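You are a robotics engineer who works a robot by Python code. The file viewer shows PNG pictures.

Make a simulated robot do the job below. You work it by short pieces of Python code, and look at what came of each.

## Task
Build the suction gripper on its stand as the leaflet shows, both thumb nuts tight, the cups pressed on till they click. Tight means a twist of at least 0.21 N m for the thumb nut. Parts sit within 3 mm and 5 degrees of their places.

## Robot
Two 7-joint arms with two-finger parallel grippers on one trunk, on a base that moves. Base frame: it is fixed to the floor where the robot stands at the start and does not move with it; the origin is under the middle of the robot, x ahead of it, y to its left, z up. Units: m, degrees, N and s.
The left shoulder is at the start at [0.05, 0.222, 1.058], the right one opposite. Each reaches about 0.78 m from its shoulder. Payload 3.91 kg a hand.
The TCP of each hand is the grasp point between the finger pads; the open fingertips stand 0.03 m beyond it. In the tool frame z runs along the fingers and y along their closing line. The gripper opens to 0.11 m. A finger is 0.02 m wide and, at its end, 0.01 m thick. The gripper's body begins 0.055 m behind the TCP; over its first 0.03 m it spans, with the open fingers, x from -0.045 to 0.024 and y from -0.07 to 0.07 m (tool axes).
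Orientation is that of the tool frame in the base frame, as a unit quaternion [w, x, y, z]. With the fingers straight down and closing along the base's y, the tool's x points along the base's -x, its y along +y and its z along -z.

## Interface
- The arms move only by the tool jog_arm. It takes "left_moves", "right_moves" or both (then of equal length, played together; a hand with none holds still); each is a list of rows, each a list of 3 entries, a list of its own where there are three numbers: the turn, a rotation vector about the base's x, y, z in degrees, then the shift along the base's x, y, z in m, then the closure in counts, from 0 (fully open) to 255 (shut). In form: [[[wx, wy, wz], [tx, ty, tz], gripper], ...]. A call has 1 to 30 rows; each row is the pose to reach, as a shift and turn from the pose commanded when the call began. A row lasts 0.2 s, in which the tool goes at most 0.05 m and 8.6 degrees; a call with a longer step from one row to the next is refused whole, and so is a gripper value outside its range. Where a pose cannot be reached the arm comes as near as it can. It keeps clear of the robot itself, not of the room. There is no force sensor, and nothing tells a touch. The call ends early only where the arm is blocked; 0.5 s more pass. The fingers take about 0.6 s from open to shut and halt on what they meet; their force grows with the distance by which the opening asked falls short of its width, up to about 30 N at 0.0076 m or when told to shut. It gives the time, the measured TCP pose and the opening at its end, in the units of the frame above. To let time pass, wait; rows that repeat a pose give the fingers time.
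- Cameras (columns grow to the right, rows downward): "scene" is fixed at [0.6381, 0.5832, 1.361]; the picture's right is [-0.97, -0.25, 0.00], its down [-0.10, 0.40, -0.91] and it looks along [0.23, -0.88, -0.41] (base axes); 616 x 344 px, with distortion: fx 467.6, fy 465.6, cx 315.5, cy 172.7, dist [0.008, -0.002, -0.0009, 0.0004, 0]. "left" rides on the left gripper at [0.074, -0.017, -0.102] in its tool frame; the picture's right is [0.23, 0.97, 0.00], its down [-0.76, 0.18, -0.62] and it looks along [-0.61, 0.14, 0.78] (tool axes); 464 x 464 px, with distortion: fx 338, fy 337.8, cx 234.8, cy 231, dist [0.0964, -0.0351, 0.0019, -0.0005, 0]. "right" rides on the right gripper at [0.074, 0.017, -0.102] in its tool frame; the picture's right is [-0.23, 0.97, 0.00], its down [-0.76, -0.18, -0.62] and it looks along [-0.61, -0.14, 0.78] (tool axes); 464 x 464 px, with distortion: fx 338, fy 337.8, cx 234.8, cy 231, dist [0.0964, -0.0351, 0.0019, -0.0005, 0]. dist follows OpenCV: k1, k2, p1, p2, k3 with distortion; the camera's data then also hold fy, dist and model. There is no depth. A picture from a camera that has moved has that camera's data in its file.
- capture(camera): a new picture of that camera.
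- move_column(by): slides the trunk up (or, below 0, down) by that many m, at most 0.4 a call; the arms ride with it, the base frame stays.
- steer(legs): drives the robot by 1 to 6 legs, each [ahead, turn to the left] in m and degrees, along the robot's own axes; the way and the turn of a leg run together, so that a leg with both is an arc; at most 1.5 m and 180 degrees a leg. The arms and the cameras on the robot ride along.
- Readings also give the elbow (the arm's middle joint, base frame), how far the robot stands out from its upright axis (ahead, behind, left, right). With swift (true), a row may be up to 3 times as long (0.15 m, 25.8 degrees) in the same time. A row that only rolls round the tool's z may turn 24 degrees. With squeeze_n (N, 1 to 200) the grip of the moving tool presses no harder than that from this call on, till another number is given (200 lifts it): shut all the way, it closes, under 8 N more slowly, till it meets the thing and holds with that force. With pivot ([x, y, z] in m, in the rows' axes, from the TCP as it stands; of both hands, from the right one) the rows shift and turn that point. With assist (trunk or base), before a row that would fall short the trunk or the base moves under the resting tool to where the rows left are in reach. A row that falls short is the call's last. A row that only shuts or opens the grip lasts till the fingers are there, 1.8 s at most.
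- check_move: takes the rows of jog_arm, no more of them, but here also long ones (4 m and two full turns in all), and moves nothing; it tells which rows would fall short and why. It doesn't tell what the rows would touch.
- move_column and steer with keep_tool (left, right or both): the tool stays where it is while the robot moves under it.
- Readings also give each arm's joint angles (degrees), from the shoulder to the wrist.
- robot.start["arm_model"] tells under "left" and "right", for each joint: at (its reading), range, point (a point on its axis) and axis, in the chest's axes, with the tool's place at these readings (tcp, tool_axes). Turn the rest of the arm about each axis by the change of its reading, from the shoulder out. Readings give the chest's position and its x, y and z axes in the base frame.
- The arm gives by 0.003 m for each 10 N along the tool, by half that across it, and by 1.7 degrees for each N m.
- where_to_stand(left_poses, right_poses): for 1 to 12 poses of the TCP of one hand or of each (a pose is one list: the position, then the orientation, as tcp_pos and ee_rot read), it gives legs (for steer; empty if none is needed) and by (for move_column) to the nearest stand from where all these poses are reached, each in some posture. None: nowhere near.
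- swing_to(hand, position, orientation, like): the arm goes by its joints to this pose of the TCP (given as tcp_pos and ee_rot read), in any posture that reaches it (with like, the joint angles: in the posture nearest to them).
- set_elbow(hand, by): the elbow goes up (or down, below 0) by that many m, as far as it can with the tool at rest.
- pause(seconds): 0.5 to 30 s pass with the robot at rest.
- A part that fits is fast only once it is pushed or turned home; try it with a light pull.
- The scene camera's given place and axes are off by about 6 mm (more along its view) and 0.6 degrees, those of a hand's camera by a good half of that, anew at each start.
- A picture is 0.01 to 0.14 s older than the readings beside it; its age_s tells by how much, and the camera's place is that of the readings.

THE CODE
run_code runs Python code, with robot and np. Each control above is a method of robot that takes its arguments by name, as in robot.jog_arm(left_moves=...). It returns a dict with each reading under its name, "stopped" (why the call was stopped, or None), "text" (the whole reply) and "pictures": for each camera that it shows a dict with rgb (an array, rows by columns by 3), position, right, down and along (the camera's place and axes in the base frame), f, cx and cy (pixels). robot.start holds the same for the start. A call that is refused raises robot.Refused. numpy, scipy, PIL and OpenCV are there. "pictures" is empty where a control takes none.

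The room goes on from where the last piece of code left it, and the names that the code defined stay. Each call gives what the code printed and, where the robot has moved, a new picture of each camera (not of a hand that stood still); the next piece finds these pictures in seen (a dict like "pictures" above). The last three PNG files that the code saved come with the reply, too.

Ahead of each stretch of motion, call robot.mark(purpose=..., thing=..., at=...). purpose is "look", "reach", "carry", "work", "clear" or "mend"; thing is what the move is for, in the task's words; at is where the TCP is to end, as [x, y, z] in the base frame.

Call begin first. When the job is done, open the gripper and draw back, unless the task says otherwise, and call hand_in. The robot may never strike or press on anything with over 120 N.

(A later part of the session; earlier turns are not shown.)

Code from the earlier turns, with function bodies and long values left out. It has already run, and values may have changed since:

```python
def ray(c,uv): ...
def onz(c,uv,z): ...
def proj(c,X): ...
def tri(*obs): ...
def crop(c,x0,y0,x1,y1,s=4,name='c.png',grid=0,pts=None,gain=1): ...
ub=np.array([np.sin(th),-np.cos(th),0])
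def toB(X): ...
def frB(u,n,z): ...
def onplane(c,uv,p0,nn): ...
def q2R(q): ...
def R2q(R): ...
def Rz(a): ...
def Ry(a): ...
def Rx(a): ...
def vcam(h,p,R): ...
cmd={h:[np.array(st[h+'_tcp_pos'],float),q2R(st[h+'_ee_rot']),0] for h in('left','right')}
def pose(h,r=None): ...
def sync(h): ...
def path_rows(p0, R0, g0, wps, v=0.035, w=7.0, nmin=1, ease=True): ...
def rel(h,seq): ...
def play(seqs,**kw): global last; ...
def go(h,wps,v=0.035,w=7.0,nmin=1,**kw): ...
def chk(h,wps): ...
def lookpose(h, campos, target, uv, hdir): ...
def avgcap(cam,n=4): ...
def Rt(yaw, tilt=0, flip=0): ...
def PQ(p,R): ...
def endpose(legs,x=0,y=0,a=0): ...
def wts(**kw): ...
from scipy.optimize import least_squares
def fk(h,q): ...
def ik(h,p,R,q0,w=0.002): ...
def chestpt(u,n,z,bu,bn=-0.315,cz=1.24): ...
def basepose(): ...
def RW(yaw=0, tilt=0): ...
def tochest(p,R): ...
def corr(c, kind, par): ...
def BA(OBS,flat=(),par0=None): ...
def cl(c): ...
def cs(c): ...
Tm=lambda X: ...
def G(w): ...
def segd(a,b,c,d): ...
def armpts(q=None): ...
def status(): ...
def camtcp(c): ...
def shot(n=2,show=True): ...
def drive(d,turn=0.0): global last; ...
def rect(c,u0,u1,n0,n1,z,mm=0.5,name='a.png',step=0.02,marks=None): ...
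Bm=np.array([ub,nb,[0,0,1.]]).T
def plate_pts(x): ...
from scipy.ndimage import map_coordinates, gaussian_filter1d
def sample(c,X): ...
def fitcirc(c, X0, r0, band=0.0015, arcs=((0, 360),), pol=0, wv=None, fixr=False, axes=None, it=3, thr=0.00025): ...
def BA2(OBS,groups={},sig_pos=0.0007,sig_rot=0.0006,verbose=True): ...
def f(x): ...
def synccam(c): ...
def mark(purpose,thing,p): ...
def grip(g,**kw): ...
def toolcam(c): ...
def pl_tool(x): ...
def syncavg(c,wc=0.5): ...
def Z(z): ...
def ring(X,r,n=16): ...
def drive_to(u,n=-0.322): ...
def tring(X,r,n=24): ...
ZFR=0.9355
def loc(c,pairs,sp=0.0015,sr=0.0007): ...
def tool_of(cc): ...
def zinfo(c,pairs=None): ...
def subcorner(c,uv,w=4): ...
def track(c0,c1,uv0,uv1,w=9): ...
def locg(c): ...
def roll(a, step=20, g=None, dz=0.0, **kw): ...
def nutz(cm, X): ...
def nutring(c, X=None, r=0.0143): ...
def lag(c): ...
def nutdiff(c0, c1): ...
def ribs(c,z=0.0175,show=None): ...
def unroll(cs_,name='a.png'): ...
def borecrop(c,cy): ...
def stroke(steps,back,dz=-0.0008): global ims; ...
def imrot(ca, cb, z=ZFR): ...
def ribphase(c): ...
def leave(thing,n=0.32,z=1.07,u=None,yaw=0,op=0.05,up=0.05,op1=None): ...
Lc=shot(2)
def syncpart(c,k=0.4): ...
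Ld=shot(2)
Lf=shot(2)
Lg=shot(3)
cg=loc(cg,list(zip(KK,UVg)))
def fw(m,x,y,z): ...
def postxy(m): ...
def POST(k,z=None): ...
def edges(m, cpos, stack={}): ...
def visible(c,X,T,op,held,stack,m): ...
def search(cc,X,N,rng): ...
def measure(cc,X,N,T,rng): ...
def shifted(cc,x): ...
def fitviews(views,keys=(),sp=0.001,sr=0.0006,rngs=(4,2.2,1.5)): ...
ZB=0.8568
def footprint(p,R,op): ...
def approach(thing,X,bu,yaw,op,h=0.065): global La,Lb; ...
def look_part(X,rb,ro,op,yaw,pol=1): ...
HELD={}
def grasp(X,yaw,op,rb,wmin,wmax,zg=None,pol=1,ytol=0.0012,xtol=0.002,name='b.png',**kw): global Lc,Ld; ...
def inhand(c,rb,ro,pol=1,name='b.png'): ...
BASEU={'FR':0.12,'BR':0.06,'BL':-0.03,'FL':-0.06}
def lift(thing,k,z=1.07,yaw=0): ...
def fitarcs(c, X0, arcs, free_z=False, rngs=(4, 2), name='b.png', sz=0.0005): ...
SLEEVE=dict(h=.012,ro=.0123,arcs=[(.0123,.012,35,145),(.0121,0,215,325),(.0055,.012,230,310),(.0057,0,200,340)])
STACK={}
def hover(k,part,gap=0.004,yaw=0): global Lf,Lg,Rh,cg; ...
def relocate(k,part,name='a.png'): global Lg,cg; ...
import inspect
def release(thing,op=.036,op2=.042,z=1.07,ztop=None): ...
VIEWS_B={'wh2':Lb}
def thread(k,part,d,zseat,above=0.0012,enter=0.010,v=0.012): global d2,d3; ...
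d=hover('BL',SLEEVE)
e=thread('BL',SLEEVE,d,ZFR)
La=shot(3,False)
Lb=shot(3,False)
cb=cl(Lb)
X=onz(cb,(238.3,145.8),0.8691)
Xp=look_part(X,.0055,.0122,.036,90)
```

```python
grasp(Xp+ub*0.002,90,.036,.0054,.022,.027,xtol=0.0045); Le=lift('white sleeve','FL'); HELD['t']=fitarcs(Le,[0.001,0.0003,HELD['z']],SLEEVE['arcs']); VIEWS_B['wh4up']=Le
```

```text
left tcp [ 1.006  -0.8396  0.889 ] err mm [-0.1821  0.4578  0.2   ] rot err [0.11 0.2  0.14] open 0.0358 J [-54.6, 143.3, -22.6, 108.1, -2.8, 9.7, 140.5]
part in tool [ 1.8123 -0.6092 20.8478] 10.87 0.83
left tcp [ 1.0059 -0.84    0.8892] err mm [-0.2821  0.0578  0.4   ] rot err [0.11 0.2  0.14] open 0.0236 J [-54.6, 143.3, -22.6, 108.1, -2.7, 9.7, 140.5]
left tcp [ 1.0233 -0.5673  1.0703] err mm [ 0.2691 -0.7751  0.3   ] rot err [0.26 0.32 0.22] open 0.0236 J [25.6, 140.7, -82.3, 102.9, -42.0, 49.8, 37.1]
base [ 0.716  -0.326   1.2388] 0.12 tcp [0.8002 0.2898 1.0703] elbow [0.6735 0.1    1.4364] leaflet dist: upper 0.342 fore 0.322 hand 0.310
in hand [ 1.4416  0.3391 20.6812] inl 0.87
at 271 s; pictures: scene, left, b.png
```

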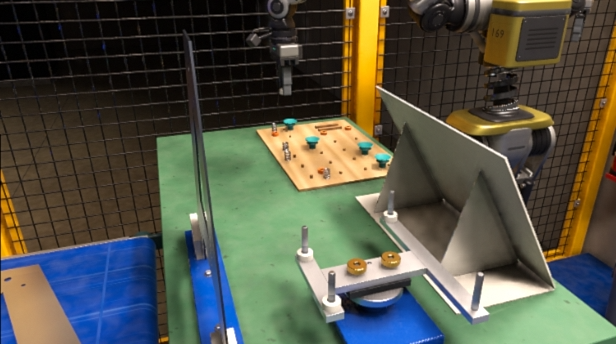

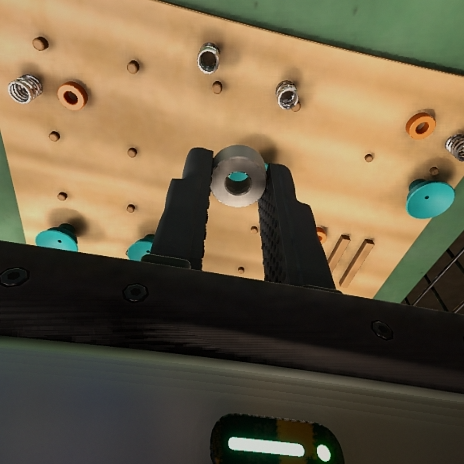

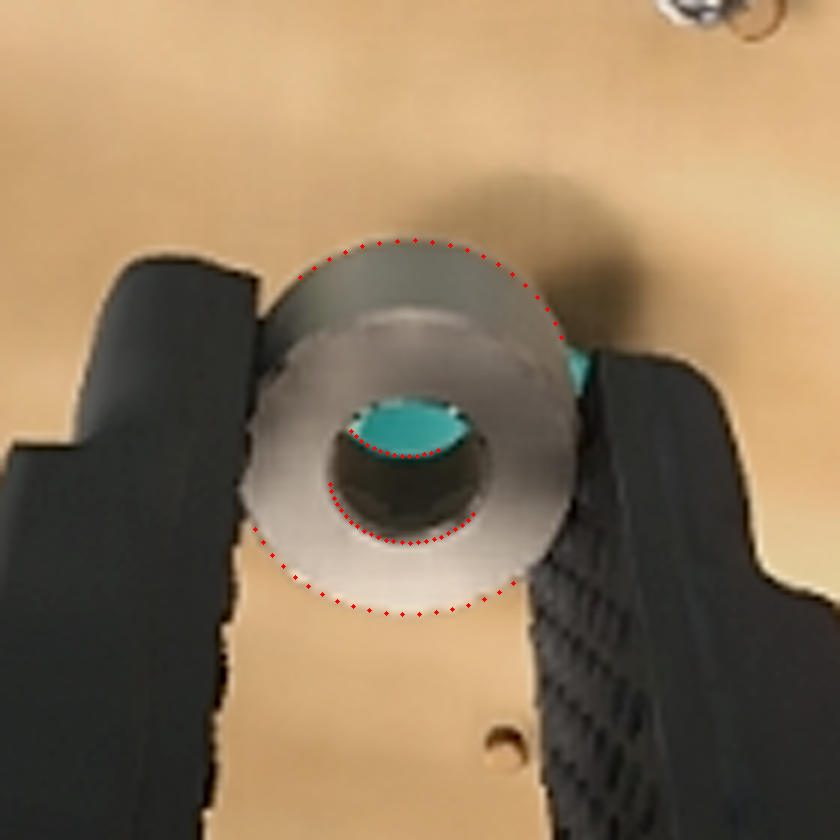

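```python
d=hover('FL',SLEEVE)
```

```text
carried cmd minus reading mm [ 1.5249 -1.5479  0.0045]
base [-0.0512 -0.3255  1.2376] -0.32 tcp [0.0348 0.2895 1.0688] elbow [-0.0909  0.1004  1.4354] leaflet dist: upper 0.306 fore 0.201 hand 0.137
left tcp [0.5562 0.0578 1.0288] err mm [-0.5826  2.0908  0.0132] rot err [ 0.26  0.32 -0.37] open 0.0236 J [23.7, 141.7, -87.6, 114.8, -45.6, 37.2, 41.4]
base [-0.0531 -0.3243  1.2381] -0.32 tcp [0.0211 0.2453 1.0288] elbow [-0.0889  0.0982  1.4409] leaflet dist: upper 0.307 fore 0.152 hand 0.109
 view 0 n 112 inl 0.98 shift mm [0.469  0.3305 0.0822] rot [-0.01 -0.   -0.01]
post tip minus part bottom mm [ 1.3051 -2.3499 -4.964 ] tilt [-0.29 -0.2 ]
at 276 s; pictures: scene, right, left, a.png
```

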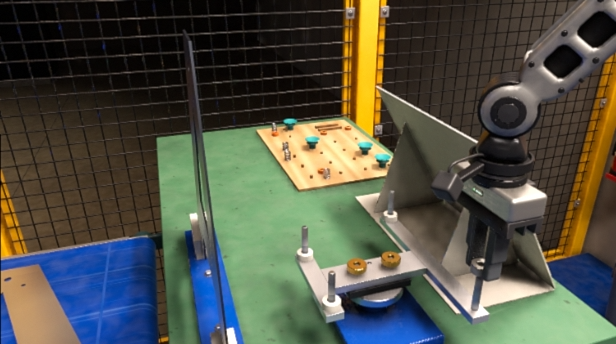

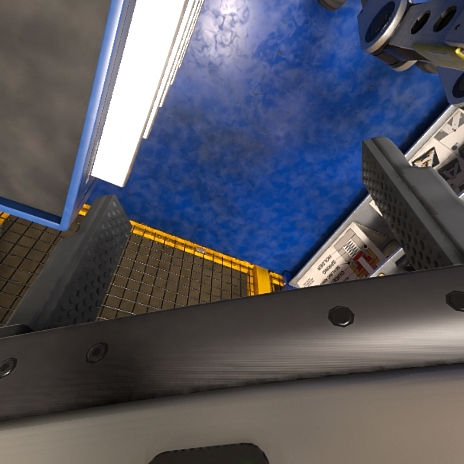

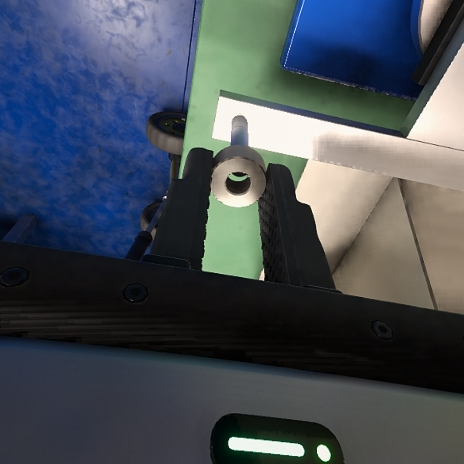

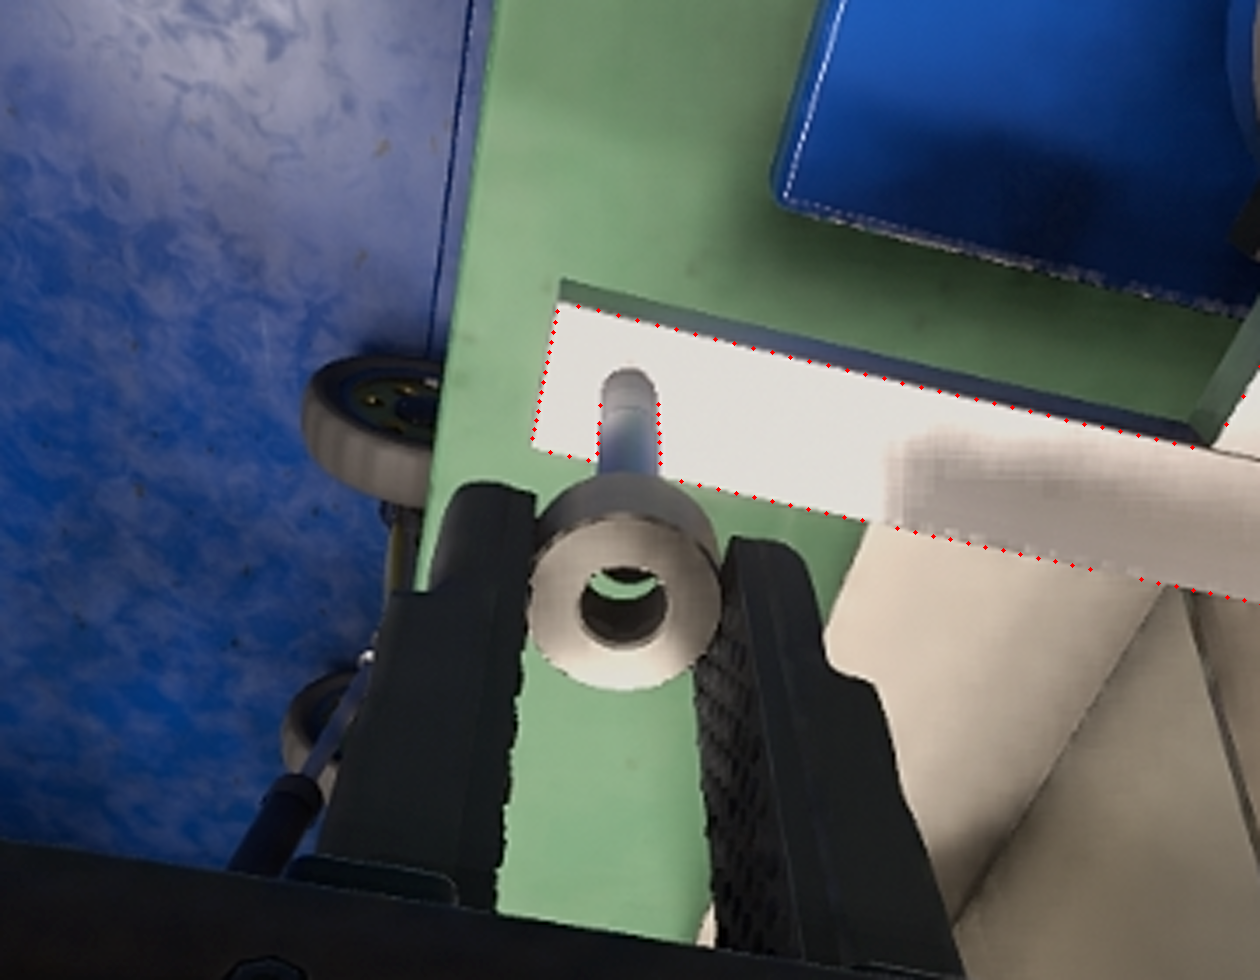

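```python
e=thread('FL',SLEEVE,d,ZFR); assert abs(e)<0.003
release('white sleeve'); STACK['FL']=(ZFR+.012,.0123)
cS=avgcap('scene',3); crop(cS,280,180,500,330,4,'c.png')
from PIL import Image
def tiles(items,name,w=60,s=6,gain=1.0):
    ims=[]
    for c,X,pts in items:
        q=proj(cl(c),np.array([X]))[0]; x0,y0=int(q[0]-w/2),int(q[1]-w/2); x0=min(max(x0,0),464-w); y0=min(max(y0,0),464-w)
        crop(c,x0,y0,x0+w,y0+w,s,'_t.png',grid=10,pts=None if pts is None else proj(cl(c),pts),gain=gain); ims.append(Image.open('_t.png').copy())
    n=len(ims); cols=min(n,3); W,H=ims[0].size; out=Image.new('RGB',(cols*W,((n+cols-1)//cols)*H))
    for i,im in enumerate(ims): out.paste(im,((i%cols)*W,(i//cols)*H))
    import os; os.remove('_t.png'); out.save(name)
SP={'s1':frB(.627,.232,.875),'s2':frB(.771,.30,.875),'s3':frB(.84,.29,.875),'s4':frB(1.01,.275,.875)}
tiles([(VIEWS_B[v],SP[s],None) for v,s in [('wh4up','s1'),('wh4up','s2'),('wh4up','s3'),('c4','s2'),('c4','s3'),('c4','s4'),('wh3','s4'),('wh2up','s2'),('wh2up','s3')]],'a.png',w=70,s=6)
```

```text
left tcp [0.5543 0.0537 1.0275] err mm [-1.2433  0.3761  0.6773] rot err [ 0.41  0.24 -0.37] open 0.0236 J [23.2, 141.6, -87.2, 115.3, -45.8, 36.6, 42.0]
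 view 0 n 114 inl 0.97 shift mm [ 1.9043 -0.0624  1.4108] rot [-0.01 -0.   -0.01]
post tip minus part bottom mm [-0.4741  0.1134 -3.8818] tilt [-0.2  -0.17]
left tcp [0.555  0.0542 1.0134] err mm [-0.3762  0.4181  0.459 ] rot err [ 0.12  0.4  -0.26] open 0.0236 J [22.7, 139.5, -88.3, 115.1, -46.5, 34.2, 42.5]
 view 0 n 92 inl 0.99 shift mm [1.105  0.4087 1.5513] rot [-0.01 -0.   -0.  ]
post tip minus part bottom mm [-0.1037  0.1232  9.9839] tilt [-0.18 -0.16]
in hand [ 1.533   0.2764 20.6813] inl 0.92
left tcp [0.5547 0.0541 0.9689] err mm [-0.699   0.2409  1.3807] rot err [ 0.23  0.43 -0.4 ] open 0.0236 J [20.2, 131.7, -91.1, 113.1, -48.5, 26.9, 44.5]
 view 0 n 87 inl 0.91 shift mm [ 0.6925  1.5178 -0.3394] rot [-0.01 -0.01 -0.02]
post tip minus part bottom mm [ 0.0501  0.2834 55.5453] tilt [-0.32 -0.14]
above seat mm 1.0601912504059063
left tcp [0.5554 0.0545 0.9677] err mm [0.001  0.6409 0.1807] rot err [ 0.29 -0.15 -0.26] open 0.0356 J [19.9, 131.8, -91.0, 113.3, -48.7, 26.1, 44.8]
left tcp [0.6593 0.0357 1.0697] err mm [-1.7804  1.0232 -0.3   ] rot err [ 0.55  0.17 -0.26] open 0.0416 J [18.8, 132.3, -71.1, 92.2, -41.4, 54.6, 42.0]
at 281 s; pictures: scene, left, b.png, c.png, a.png
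```

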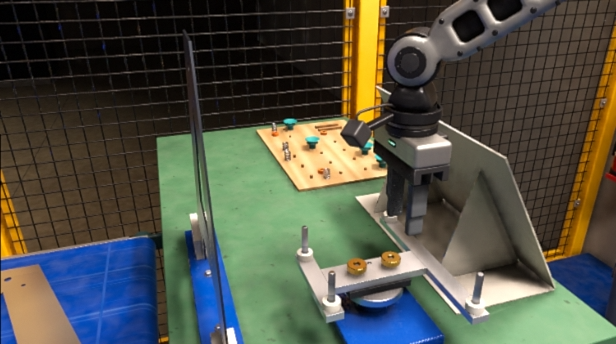

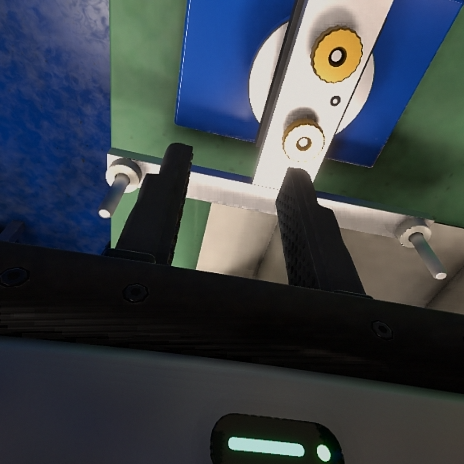

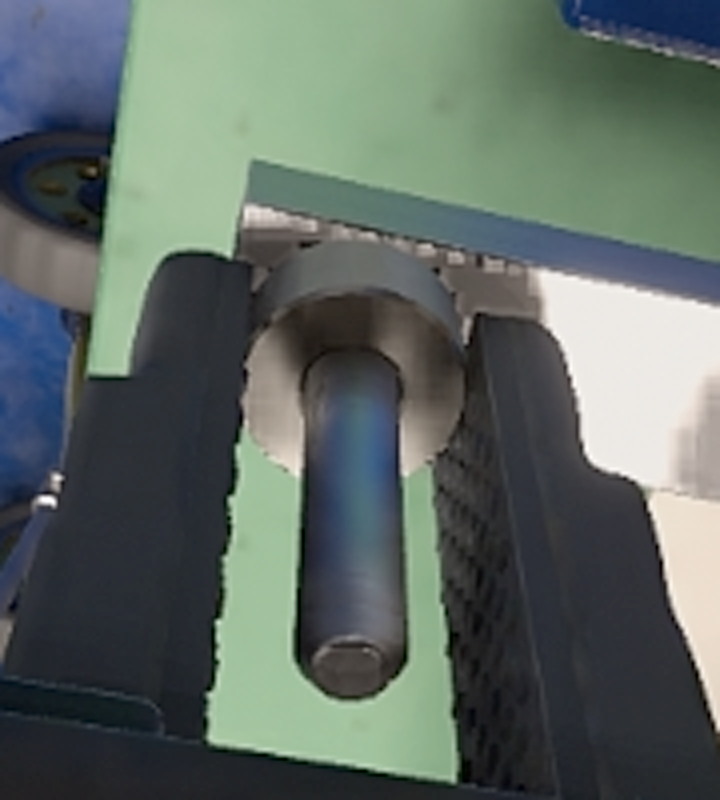

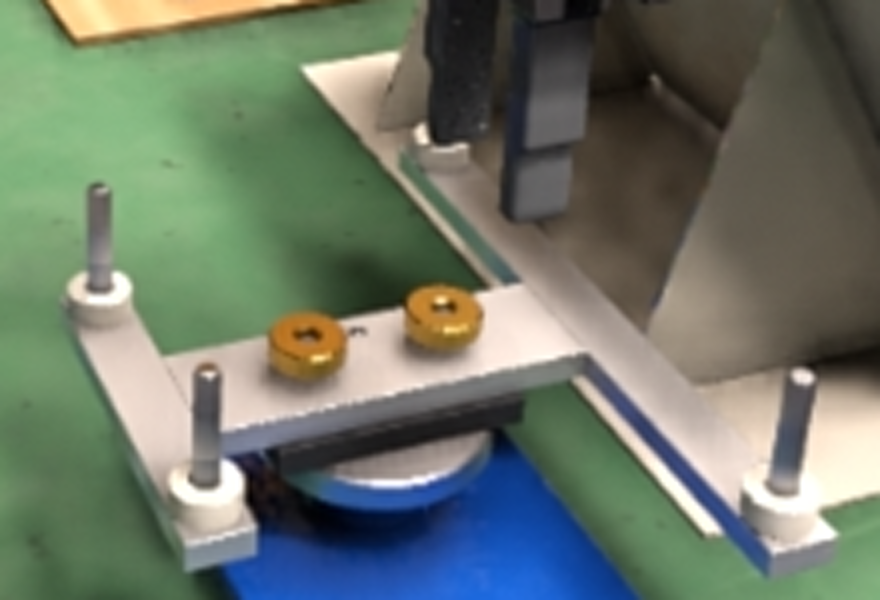

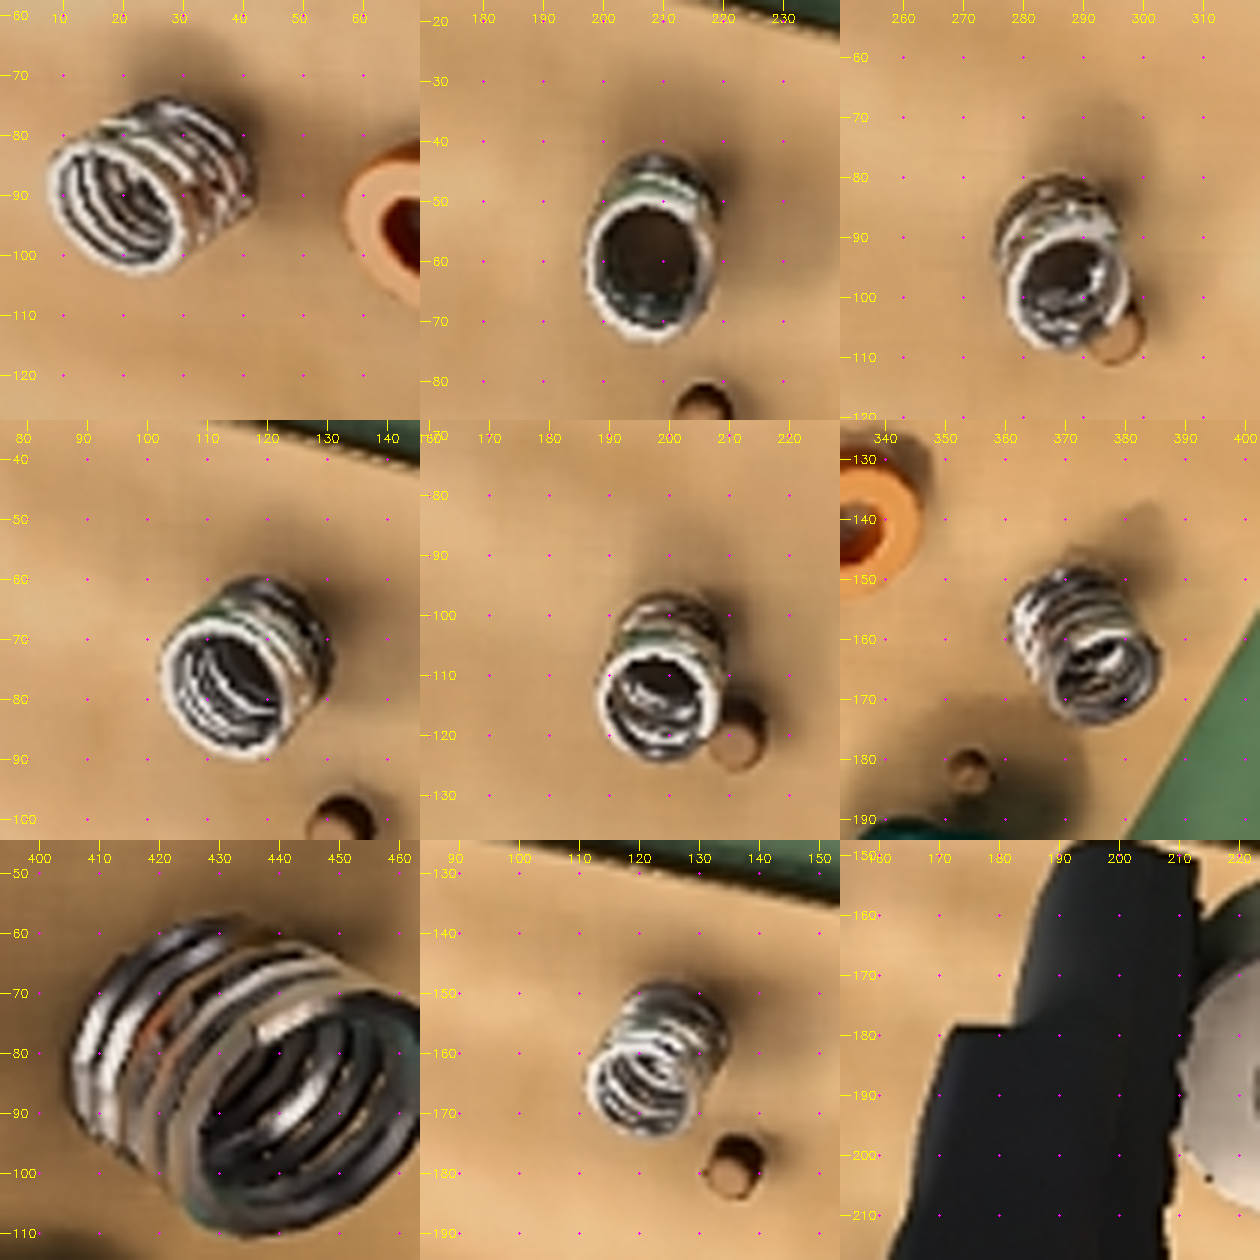

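```python
obs={'s2':[('wh4up',(207.5,61)),('c4',(114,77.5)),('wh2up',(120.5,166))],'s3':[('wh4up',(287,98.5)),('c4',(198.3,114.5))],'s4':[('c4',(376.5,166)),('wh3',(443,90))]}
TH=np.radians(np.arange(0,360,7.5)); DIRS=np.c_[np.cos(TH),np.sin(TH)]
_an=np.radians(np.arange(0,360,4.)); CIRC=np.c_[np.cos(_an),np.sin(_an),0*_an]
def outline(cc,T,B,r,rw=0.001,rb=None):
    # outline of a round part with rounded rims: T,B centres of its two faces
    ax=(T-B)/np.linalg.norm(T-B); P=np.vstack([T-ax*rw+CIRC*(r-rw),B+ax*rw+CIRC*((rb or r)-rw)])
    uv=proj(cc,P); Y=(P-cc['position']); dist=np.linalg.norm(Y,axis=1); dep=Y@cc['along']
    rad=338*rw/dep*(dist/dep)**0.5
    s=uv@DIRS.T+rad[:,None]; j=s.argmax(0); return uv[j]+DIRS*rad[j][:,None],s.max(0),P[j]
def outer_edge(im,uv,n2,rng,thr=22):
    s=np.arange(rng+1.5,-rng-1.01,-.1); q=uv[:,None]+n2[:,None]*s[None,:,None]
    v=np.stack([map_coordinates(im[...,j].astype(float),[q[...,1],q[...,0]],order=1,mode='nearest') for j in range(3)],-1)
    g=np.linalg.norm(gaussian_filter1d(v,4,axis=1,order=1),axis=2)*10; out=np.zeros(len(uv)); ok=np.zeros(len(uv),bool)
    for i in range(len(uv)):
        pk=[j for j in range(8,len(s)-8) if g[i,j]>thr and g[i,j]>=g[i,j-1] and g[i,j]>g[i,j+1]]
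        if pk: out[i]=s[pk[0]]; ok[i]=True
    ok&=(uv.min(1)>rng+2)&(uv.max(1)<461-rng)
    return uv+n2*out[:,None],ok
def fitspring(cams,X0,r0,h0,free=True,rngs=(4,2,1.5),zb=None):
    zb=ZB if zb is None else zb; x=np.r_[X0[:2],r0,h0,np.zeros(2*len(cams))]
    def mod(x,i): 
        p=x[:2]+x[4+2*i:6+2*i]; return outline(cams[i],np.r_[p,zb+x[3]],np.r_[p,zb],x[2])
    for rng in rngs:
        data=[]
        for i,c in enumerate(cams):
            uv,_,_=mod(x,i); q,ok=outer_edge(c['rgb'],uv,DIRS,rng); data.append(((q*DIRS).sum(1),ok))
        def f(x): return np.concatenate([((mod(x,i)[1]-m)/.35)[ok] for i,(m,ok) in enumerate(data)]+[x[4:]/.0007,(x[2:4]-[r0,h0])/(0.01 if free else 1e-5)])
        s=least_squares(f,x,loss='cauchy',x_scale=1e-3); x=s.x
    inl=[round(float(((np.abs(mod(x,i)[1]-m)<.6)&ok).mean()),2) for i,(m,ok) in enumerate(data)]
    return np.r_[x[:2],zb+x[3]],x[2],x[3],inl,[mod(x,i)[0] for i in range(len(cams))]
obs['s1']=[('wh4up',(19,92))]
for s,ob in obs.items():
    cams=[cl(VIEWS_B[v]) for v,_ in ob]
    if len(ob)>1: X0,res=tri(*[(c,q) for c,(_,q) in zip(cams,ob)])
    else: X0=onz(cams[0],ob[0][1],0.879); res=None
    X,r,h,inl,_=fitspring(cams,X0,.0087,X0[2]-ZB+.001); SP[s]=X; print(s,toB(X0),res,'->',toB(X),round(2e3*r,2),round(h*1e3,2),inl)
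```

```text
s2 [0.7729 0.2945 0.8749] [0.0005, 0.0002, 0.0006] -> [0.7734 0.2953 0.878 ] 18.3 21.16 [0.81, 0.92, 0.88]
s3 [0.8447 0.2814 0.8747] [0.0, 0.0] -> [0.8445 0.2827 0.8794] 17.95 22.59 [0.73, 0.83]
s4 [1.0167 0.2732 0.8797] [0.0013, 0.0013] -> [1.0165 0.2732 0.8797] 17.4 22.89 [0.79, 0.52]
s1 [0.6271 0.2342 0.879 ] None -> [0.6277 0.2341 0.8808] 17.42 24.02 [0.81]
at 281 s; pictures: none, as the robot has not moved
```

```python
HS=0.022; RS=0.009
def look_spring(X,yaw,op,zg):
    cb=cl(Lb); Xs,r,h,inl,uv=fitspring([cb],X,RS,HS,free=False,rngs=(7,3,1.5)); X2,r2,h2,inl2,uv=fitspring([cb],Xs,RS,HS,free=True,rngs=(2.5,1.5))
    print('spring',toB(Xs),inl,'free',toB(X2),round(2e3*r2,2),round(1e3*h2,2),inl2)
    pg=np.r_[Xs[:2],zg]; crop(cb,140,50,340,230,5.5,'a.png',grid=20,pts=np.vstack([proj(cb,footprint(pg,RW(yaw),op)),uv[0]])); return Xs
X=np.r_[SP['s2'][:2],ZB+HS]
approach('spring',X,0.61,0,.034,h=0.06); Xp=look_spring(X,0,.030,ZB+.039)
```

```text
carried cmd minus reading mm [-0.7251 -1.1929 -2.2439]
base [ 0.6114 -0.3272  1.2375] -0.14 tcp [0.7588 0.3185 1.0708] elbow [0.6084 0.1282 1.4155] leaflet dist: upper 0.285 fore 0.287 hand 0.288
left tcp [ 1.0132 -0.5434  0.9404] err mm [ 0.1094 -1.4155  1.6   ] rot err [ 0.52  0.27 -0.15] open 0.0345 J [10.5, 117.0, -72.9, 93.5, -47.9, 36.2, 50.3]
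base [ 0.6115 -0.3272  1.2376] -0.14 tcp [0.7747 0.2946 0.9404] elbow [0.6469 0.1687 1.3548] leaflet dist: upper 0.257 fore 0.243 hand 0.290
spring [0.7737 0.2959 0.8788] [0.75] free [0.7737 0.2961 0.88  ] 17.79 23.18 [0.77]
at 287 s; pictures: scene, right, left, a.png
```

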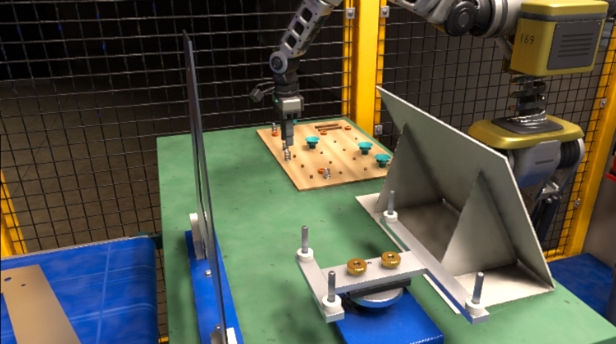

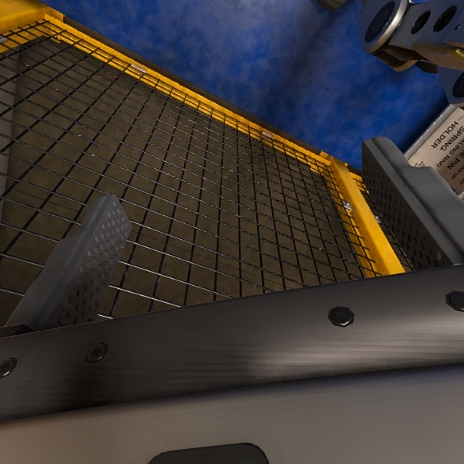

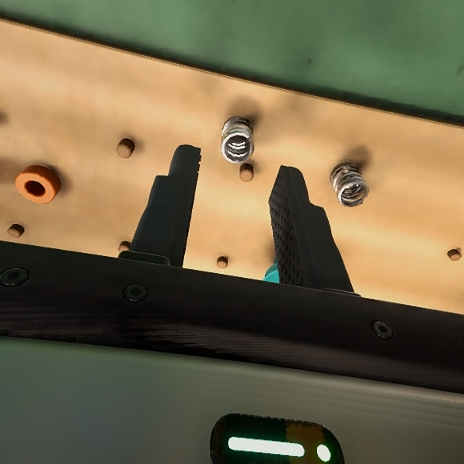

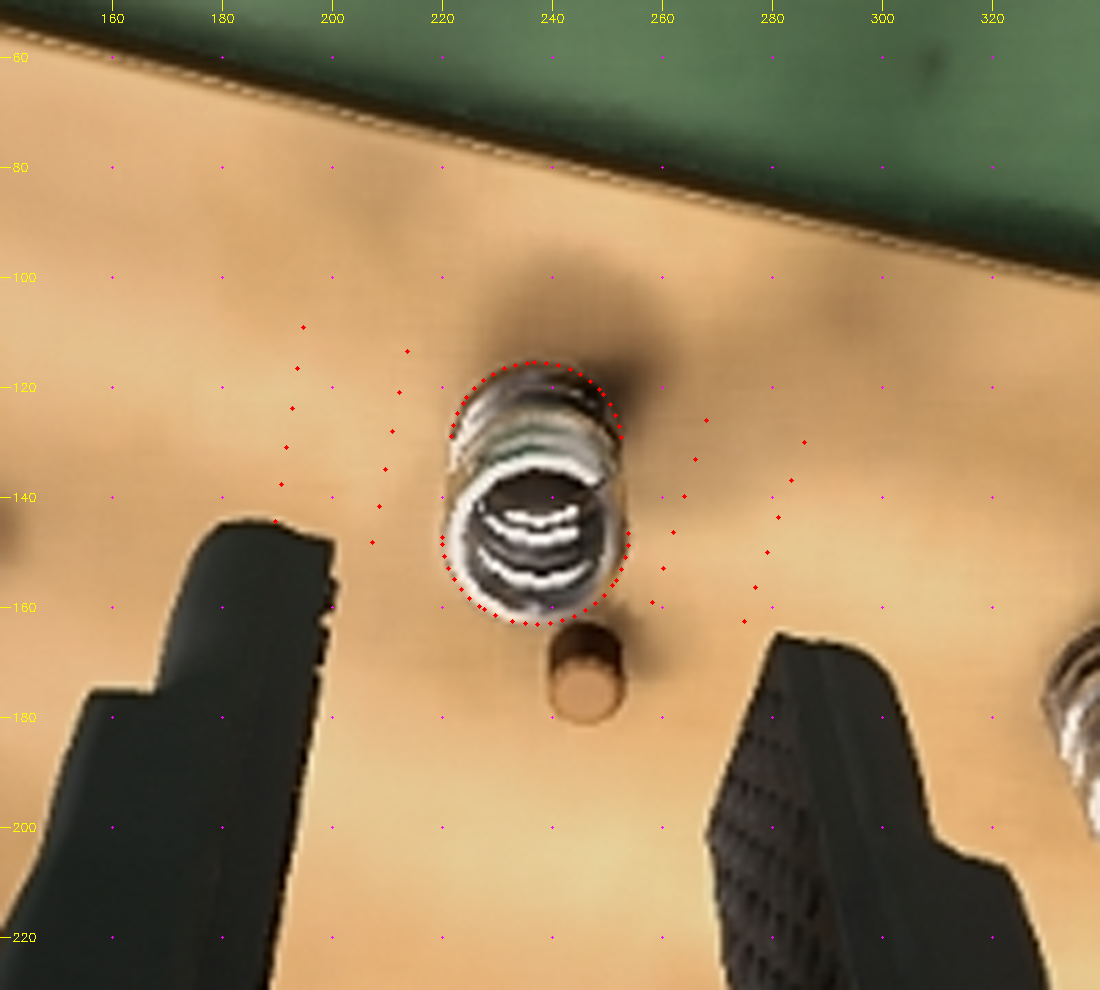

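```python
VIEWS_B['s2']=Lb
def fitheld(c,X0,r,h,rw=0.001,rb=None,rngs=(5,2.5,1.5),sy=0.0004,name='b.png',ymax=0.75,free_z=False,thr=18):
    tc=toolcam(c); X=np.array(X0,float); z0=X[2]
    for rng in rngs:
        uv,_,P=outline(tc,X,X+Z(h),r,rw,rb); q,ok=outer_edge(c['rgb'],uv,DIRS,rng,thr); ok&=(np.abs(P[:,1]-X[1])<ymax*r)|(P[:,2]>0.036); m=(q*DIRS).sum(1)
        f=lambda x:np.r_[((outline(tc,x,x+Z(h),r,rw,rb)[1]-m)/.4)[ok],(x[2]-z0)/(.001 if free_z else 1e-5),(x[1]-.0003)/sy]
        X=least_squares(f,X,loss='cauchy',x_scale=1e-3).x
    uv,s,_=outline(tc,X,X+Z(h),r,rw,rb); good=ok&(np.abs(s-m)<.7); print('in hand',X*1e3,'good',good.sum(),'of',ok.sum())
    if name: crop(c,170,105,310,245,6,name,pts=uv,gain=1.2)
    return X
def grasp_spring(X,yaw,op=.030,zg=None):
    global Lc,Ld
    Rg=RW(yaw); p,R=camtcp(Lb); zg=zg or ZB+.039
    pg=np.r_[X[:2]+0.5*(cmd['left'][0]-p)[:2],zg]-Rg[:,1]*0.0003
    go('left',[(pg,Rg,G(op))],v=0.02)
    Lc=shot(2,False); p,R=camtcp(Lc); e=fitheld(Lc,R.T@(X-p),RS,HS,sy=.003,name=None,ymax=1.1)
    rows=[]
    if abs(e[1]-.0003)>.0012 or abs(e[0])>.003:
        pg=pg+R@np.array([e[0],e[1]-.0003,0]); rows.append((pg,Rg,G(op)))
    r=play({'left':rows+[(pg,Rg,255)]})
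    Ld=shot(2,False); HELD['z']=(camtcp(Ld)[0][2]+pose('left')[0][2]+p[2])/3-X[2]; HELD['op']=r['left_opening']; HELD['x']=0 if rows else e[0]
    assert .013<r['left_opening']<.020,'bad grip'
SPRING=dict(h=HS,ro=RS)
grasp_spring(Xp,0); Le=lift('spring','FR'); HELD['t']=fitheld(Le,[HELD['x'],.0003,HELD['z']],RS,HS)
```

```text
left tcp [ 1.0144 -0.5421  0.8949] err mm [ 1.5012  0.0577 -0.9   ] rot err [ 0.52  0.27 -0.15] open 0.031 J [7.9, 110.3, -73.0, 89.9, -49.9, 32.4, 51.5]
in hand [-1.3861  0.6523 18.465 ] good 24 of 40
left tcp [ 1.0144 -0.542   0.8952] err mm [ 1.5012  0.1577 -0.6   ] rot err [ 0.52  0.27 -0.15] open 0.0166 J [7.8, 110.3, -73.0, 89.9, -49.9, 32.4, 51.5]
left tcp [ 1.003  -0.537   1.0726] err mm [ 0.0463 -0.8085  2.6   ] rot err [ 0.52  0.27 -0.26] open 0.0166 J [17.7, 135.9, -70.4, 99.7, -41.3, 51.3, 45.1]
base [ 0.6116 -0.3271  1.2375] -0.14 tcp [0.7637 0.2896 1.0726] elbow [0.6081 0.1158 1.4307] leaflet dist: upper 0.294 fore 0.290 hand 0.277
in hand [-0.2854  0.1915 17.8577] good 22 of 33
at 290 s; pictures: scene, left, b.png
```

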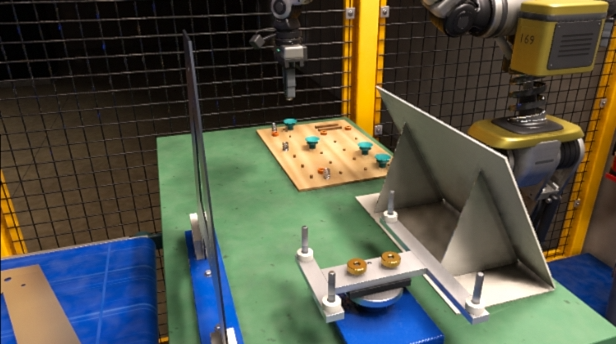

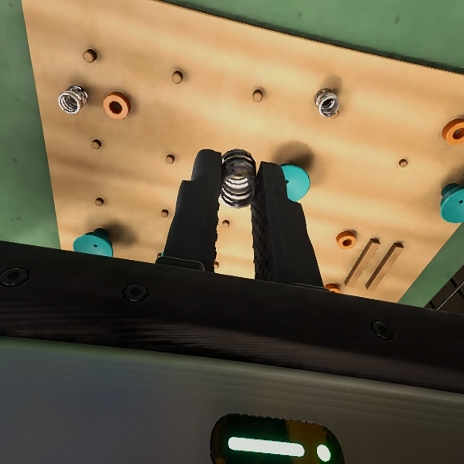

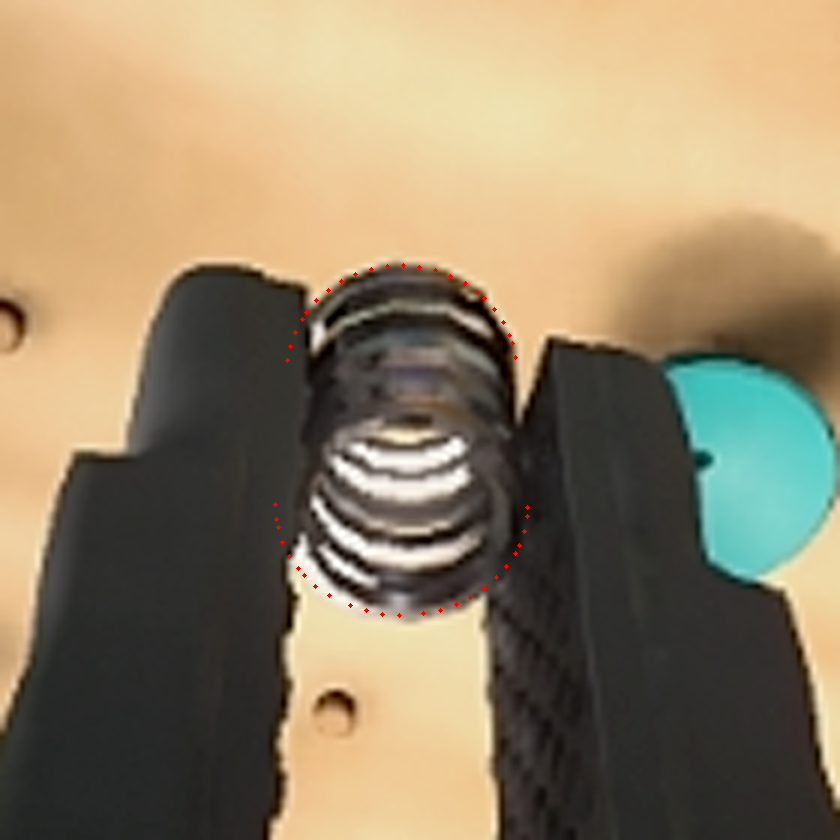

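```python
d=hover('FR',SPRING)
```

```text
carried cmd minus reading mm [-1.3494 -0.6351 -1.2134]
base [ 0.1193 -0.3266  1.2378] -0.09 tcp [0.2705 0.2921 1.0722] elbow [0.1153 0.1166 1.4305] leaflet dist: upper 0.273 fore 0.196 hand 0.128
left tcp [ 0.6931 -0.1492  1.0374] err mm [-1.0216  1.754   1.4368] rot err [ 0.22  0.07 -0.15] open 0.0166 J [14.2, 136.8, -71.2, 111.1, -44.3, 40.2, 51.9]
base [ 0.1188 -0.3265  1.238 ] -0.08 tcp [0.2693 0.2452 1.0374] elbow [0.1257 0.1131 1.4374] leaflet dist: upper 0.276 fore 0.140 hand 0.081
 view 0 n 94 inl 0.9 shift mm [-2.0888  0.7733 -0.3112] rot [0.01 0.   0.  ]
post tip minus part bottom mm [ 3.2598 -2.5507 -5.6791] tilt [-0.2  -0.01]
at 294 s; pictures: scene, right, left, a.png
```

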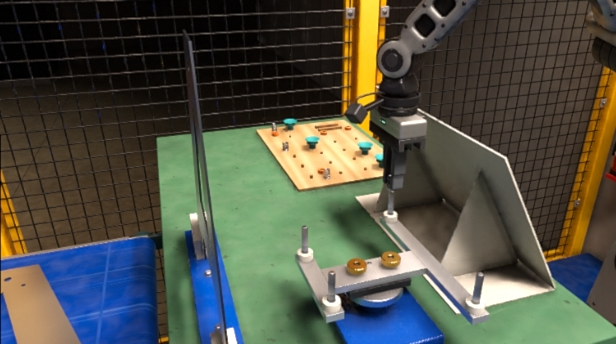

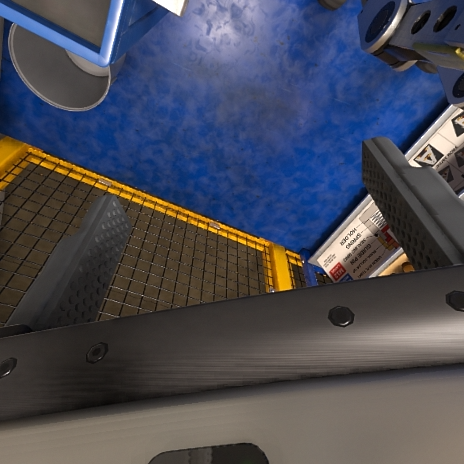

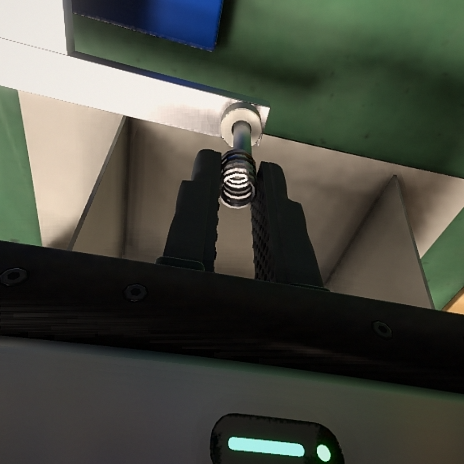

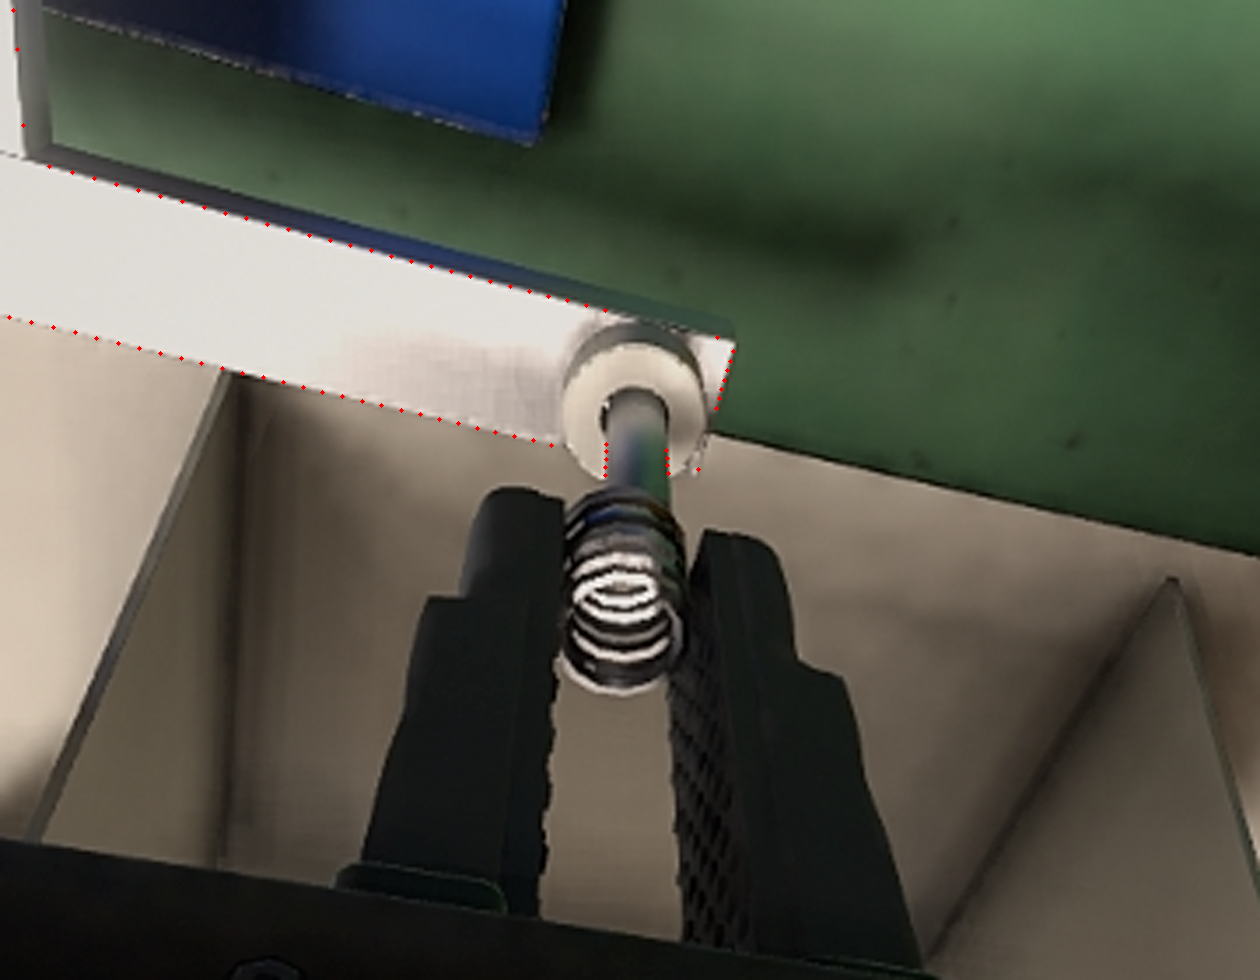

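```python
BIAS={'FR':[2.4,-2.1],'FL':[1.0,-1.8],'BR':[-0.2,0.3],'BL':[-1.6,0.8]}
def hover(k,part,gap=0.004,yaw=0):
    global Lf,Lg,cg,Rh
    drive_to(BASEU[k])
    Lf=shot(2,False); syncpart(Lf,0.5)
    Rh=RW(yaw); tb=HELD['t']+Z(part['h']); ph=POST(k)+Z(gap)-Rh@tb+Bm@np.r_[BIAS[k],0]*1e-3
    go('left',[(ph+Z(.012),Rh,255),(ph,Rh,255)],v=0.025)
    status(); return relocate(k,part)
e=thread('FR',SPRING,d,ZFR+.012,above=0.0008,enter=0.012); assert abs(e)<0.003
release('spring',op=.030,op2=.034); STACK['FR']=(ZFR+.012+HS,.0123)
cS=avgcap('scene',3); crop(cS,280,180,500,330,4,'c.png')
X=np.r_[SP['s3'][:2],ZB+HS]
approach('spring',X,0.68,0,.034,h=0.06); Xp=look_spring(X,0,.030,ZB+.039)
```

```text
left tcp [ 0.6936 -0.154   1.0325] err mm [-0.1938  1.0801 -0.7841] rot err [ 0.22  0.07 -0.15] open 0.0166 J [13.3, 136.4, -70.5, 111.5, -44.6, 39.4, 52.9]
 view 0 n 93 inl 0.97 shift mm [-1.0984  1.3216  1.0465] rot [ 0. -0. -0.]
post tip minus part bottom mm [-0.6841  0.1506 -2.0899] tilt [-0.18 -0.05]
left tcp [ 0.6914 -0.1519  1.0186] err mm [-2.1418  2.5266 -0.5942] rot err [ 0.22  0.07 -0.15] open 0.0166 J [12.3, 134.6, -71.2, 111.3, -45.3, 37.2, 53.4]
 view 0 n 80 inl 0.91 shift mm [-0.4935  1.5733  0.5644] rot [0.01 0.   0.01]
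post tip minus part bottom mm [ 0.889   0.1655 11.5873] tilt [-0.21  0.02]
left tcp [ 0.6935 -0.1531  0.9859] err mm [-0.3562  1.6516 -1.076 ] rot err [ 0.22  0.07 -0.15] open 0.0166 J [9.2, 129.9, -71.8, 110.3, -47.3, 32.3, 55.1]
 view 0 n 78 inl 0.77 shift mm [-1.5666  1.1368  0.4063] rot [0.01 0.   0.01]
post tip minus part bottom mm [ 0.6441 -0.0011 44.2907] tilt [-0.14 -0.  ]
above seat mm 0.31478954007857496
left tcp [ 0.6936 -0.1531  0.986 ] err mm [-0.2562  1.6516 -0.976 ] rot err [ 0.25 -0.04 -0.15] open 0.0303 J [9.2, 129.9, -71.8, 110.2, -47.3, 32.3, 55.1]
left tcp [ 0.7535 -0.1064  1.0704] err mm [-1.7146  1.1445  0.4   ] rot err [ 0.12  0.4  -0.04] open 0.0341 J [17.5, 132.2, -71.0, 91.9, -39.6, 54.2, 40.8]
carried cmd minus reading mm [ 0.0642 -0.9288 -0.5959]
base [ 0.6813 -0.3266  1.2381] 0.18 tcp [0.8276 0.3211 1.0707] elbow [0.6804 0.1287 1.4175] leaflet dist: upper 0.321 fore 0.331 hand 0.348
left tcp [ 1.0408 -0.6096  0.9384] err mm [-1.0372 -1.4102 -0.4   ] rot err [0.12 0.4  0.22] open 0.0341 J [6.6, 118.3, -70.6, 97.2, -47.3, 33.3, 52.2]
base [ 0.6836 -0.326   1.2388] 0.18 tcp [0.8451 0.281  0.9384] elbow [0.7244 0.1673 1.3633] leaflet dist: upper 0.307 fore 0.304 hand 0.350
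spring [0.8454 0.2823 0.8788] [0.65] free [0.8454 0.2825 0.8801] 17.76 23.28 [0.79]
at 304 s; pictures: scene, right, left, b.png, c.png, a.png
```

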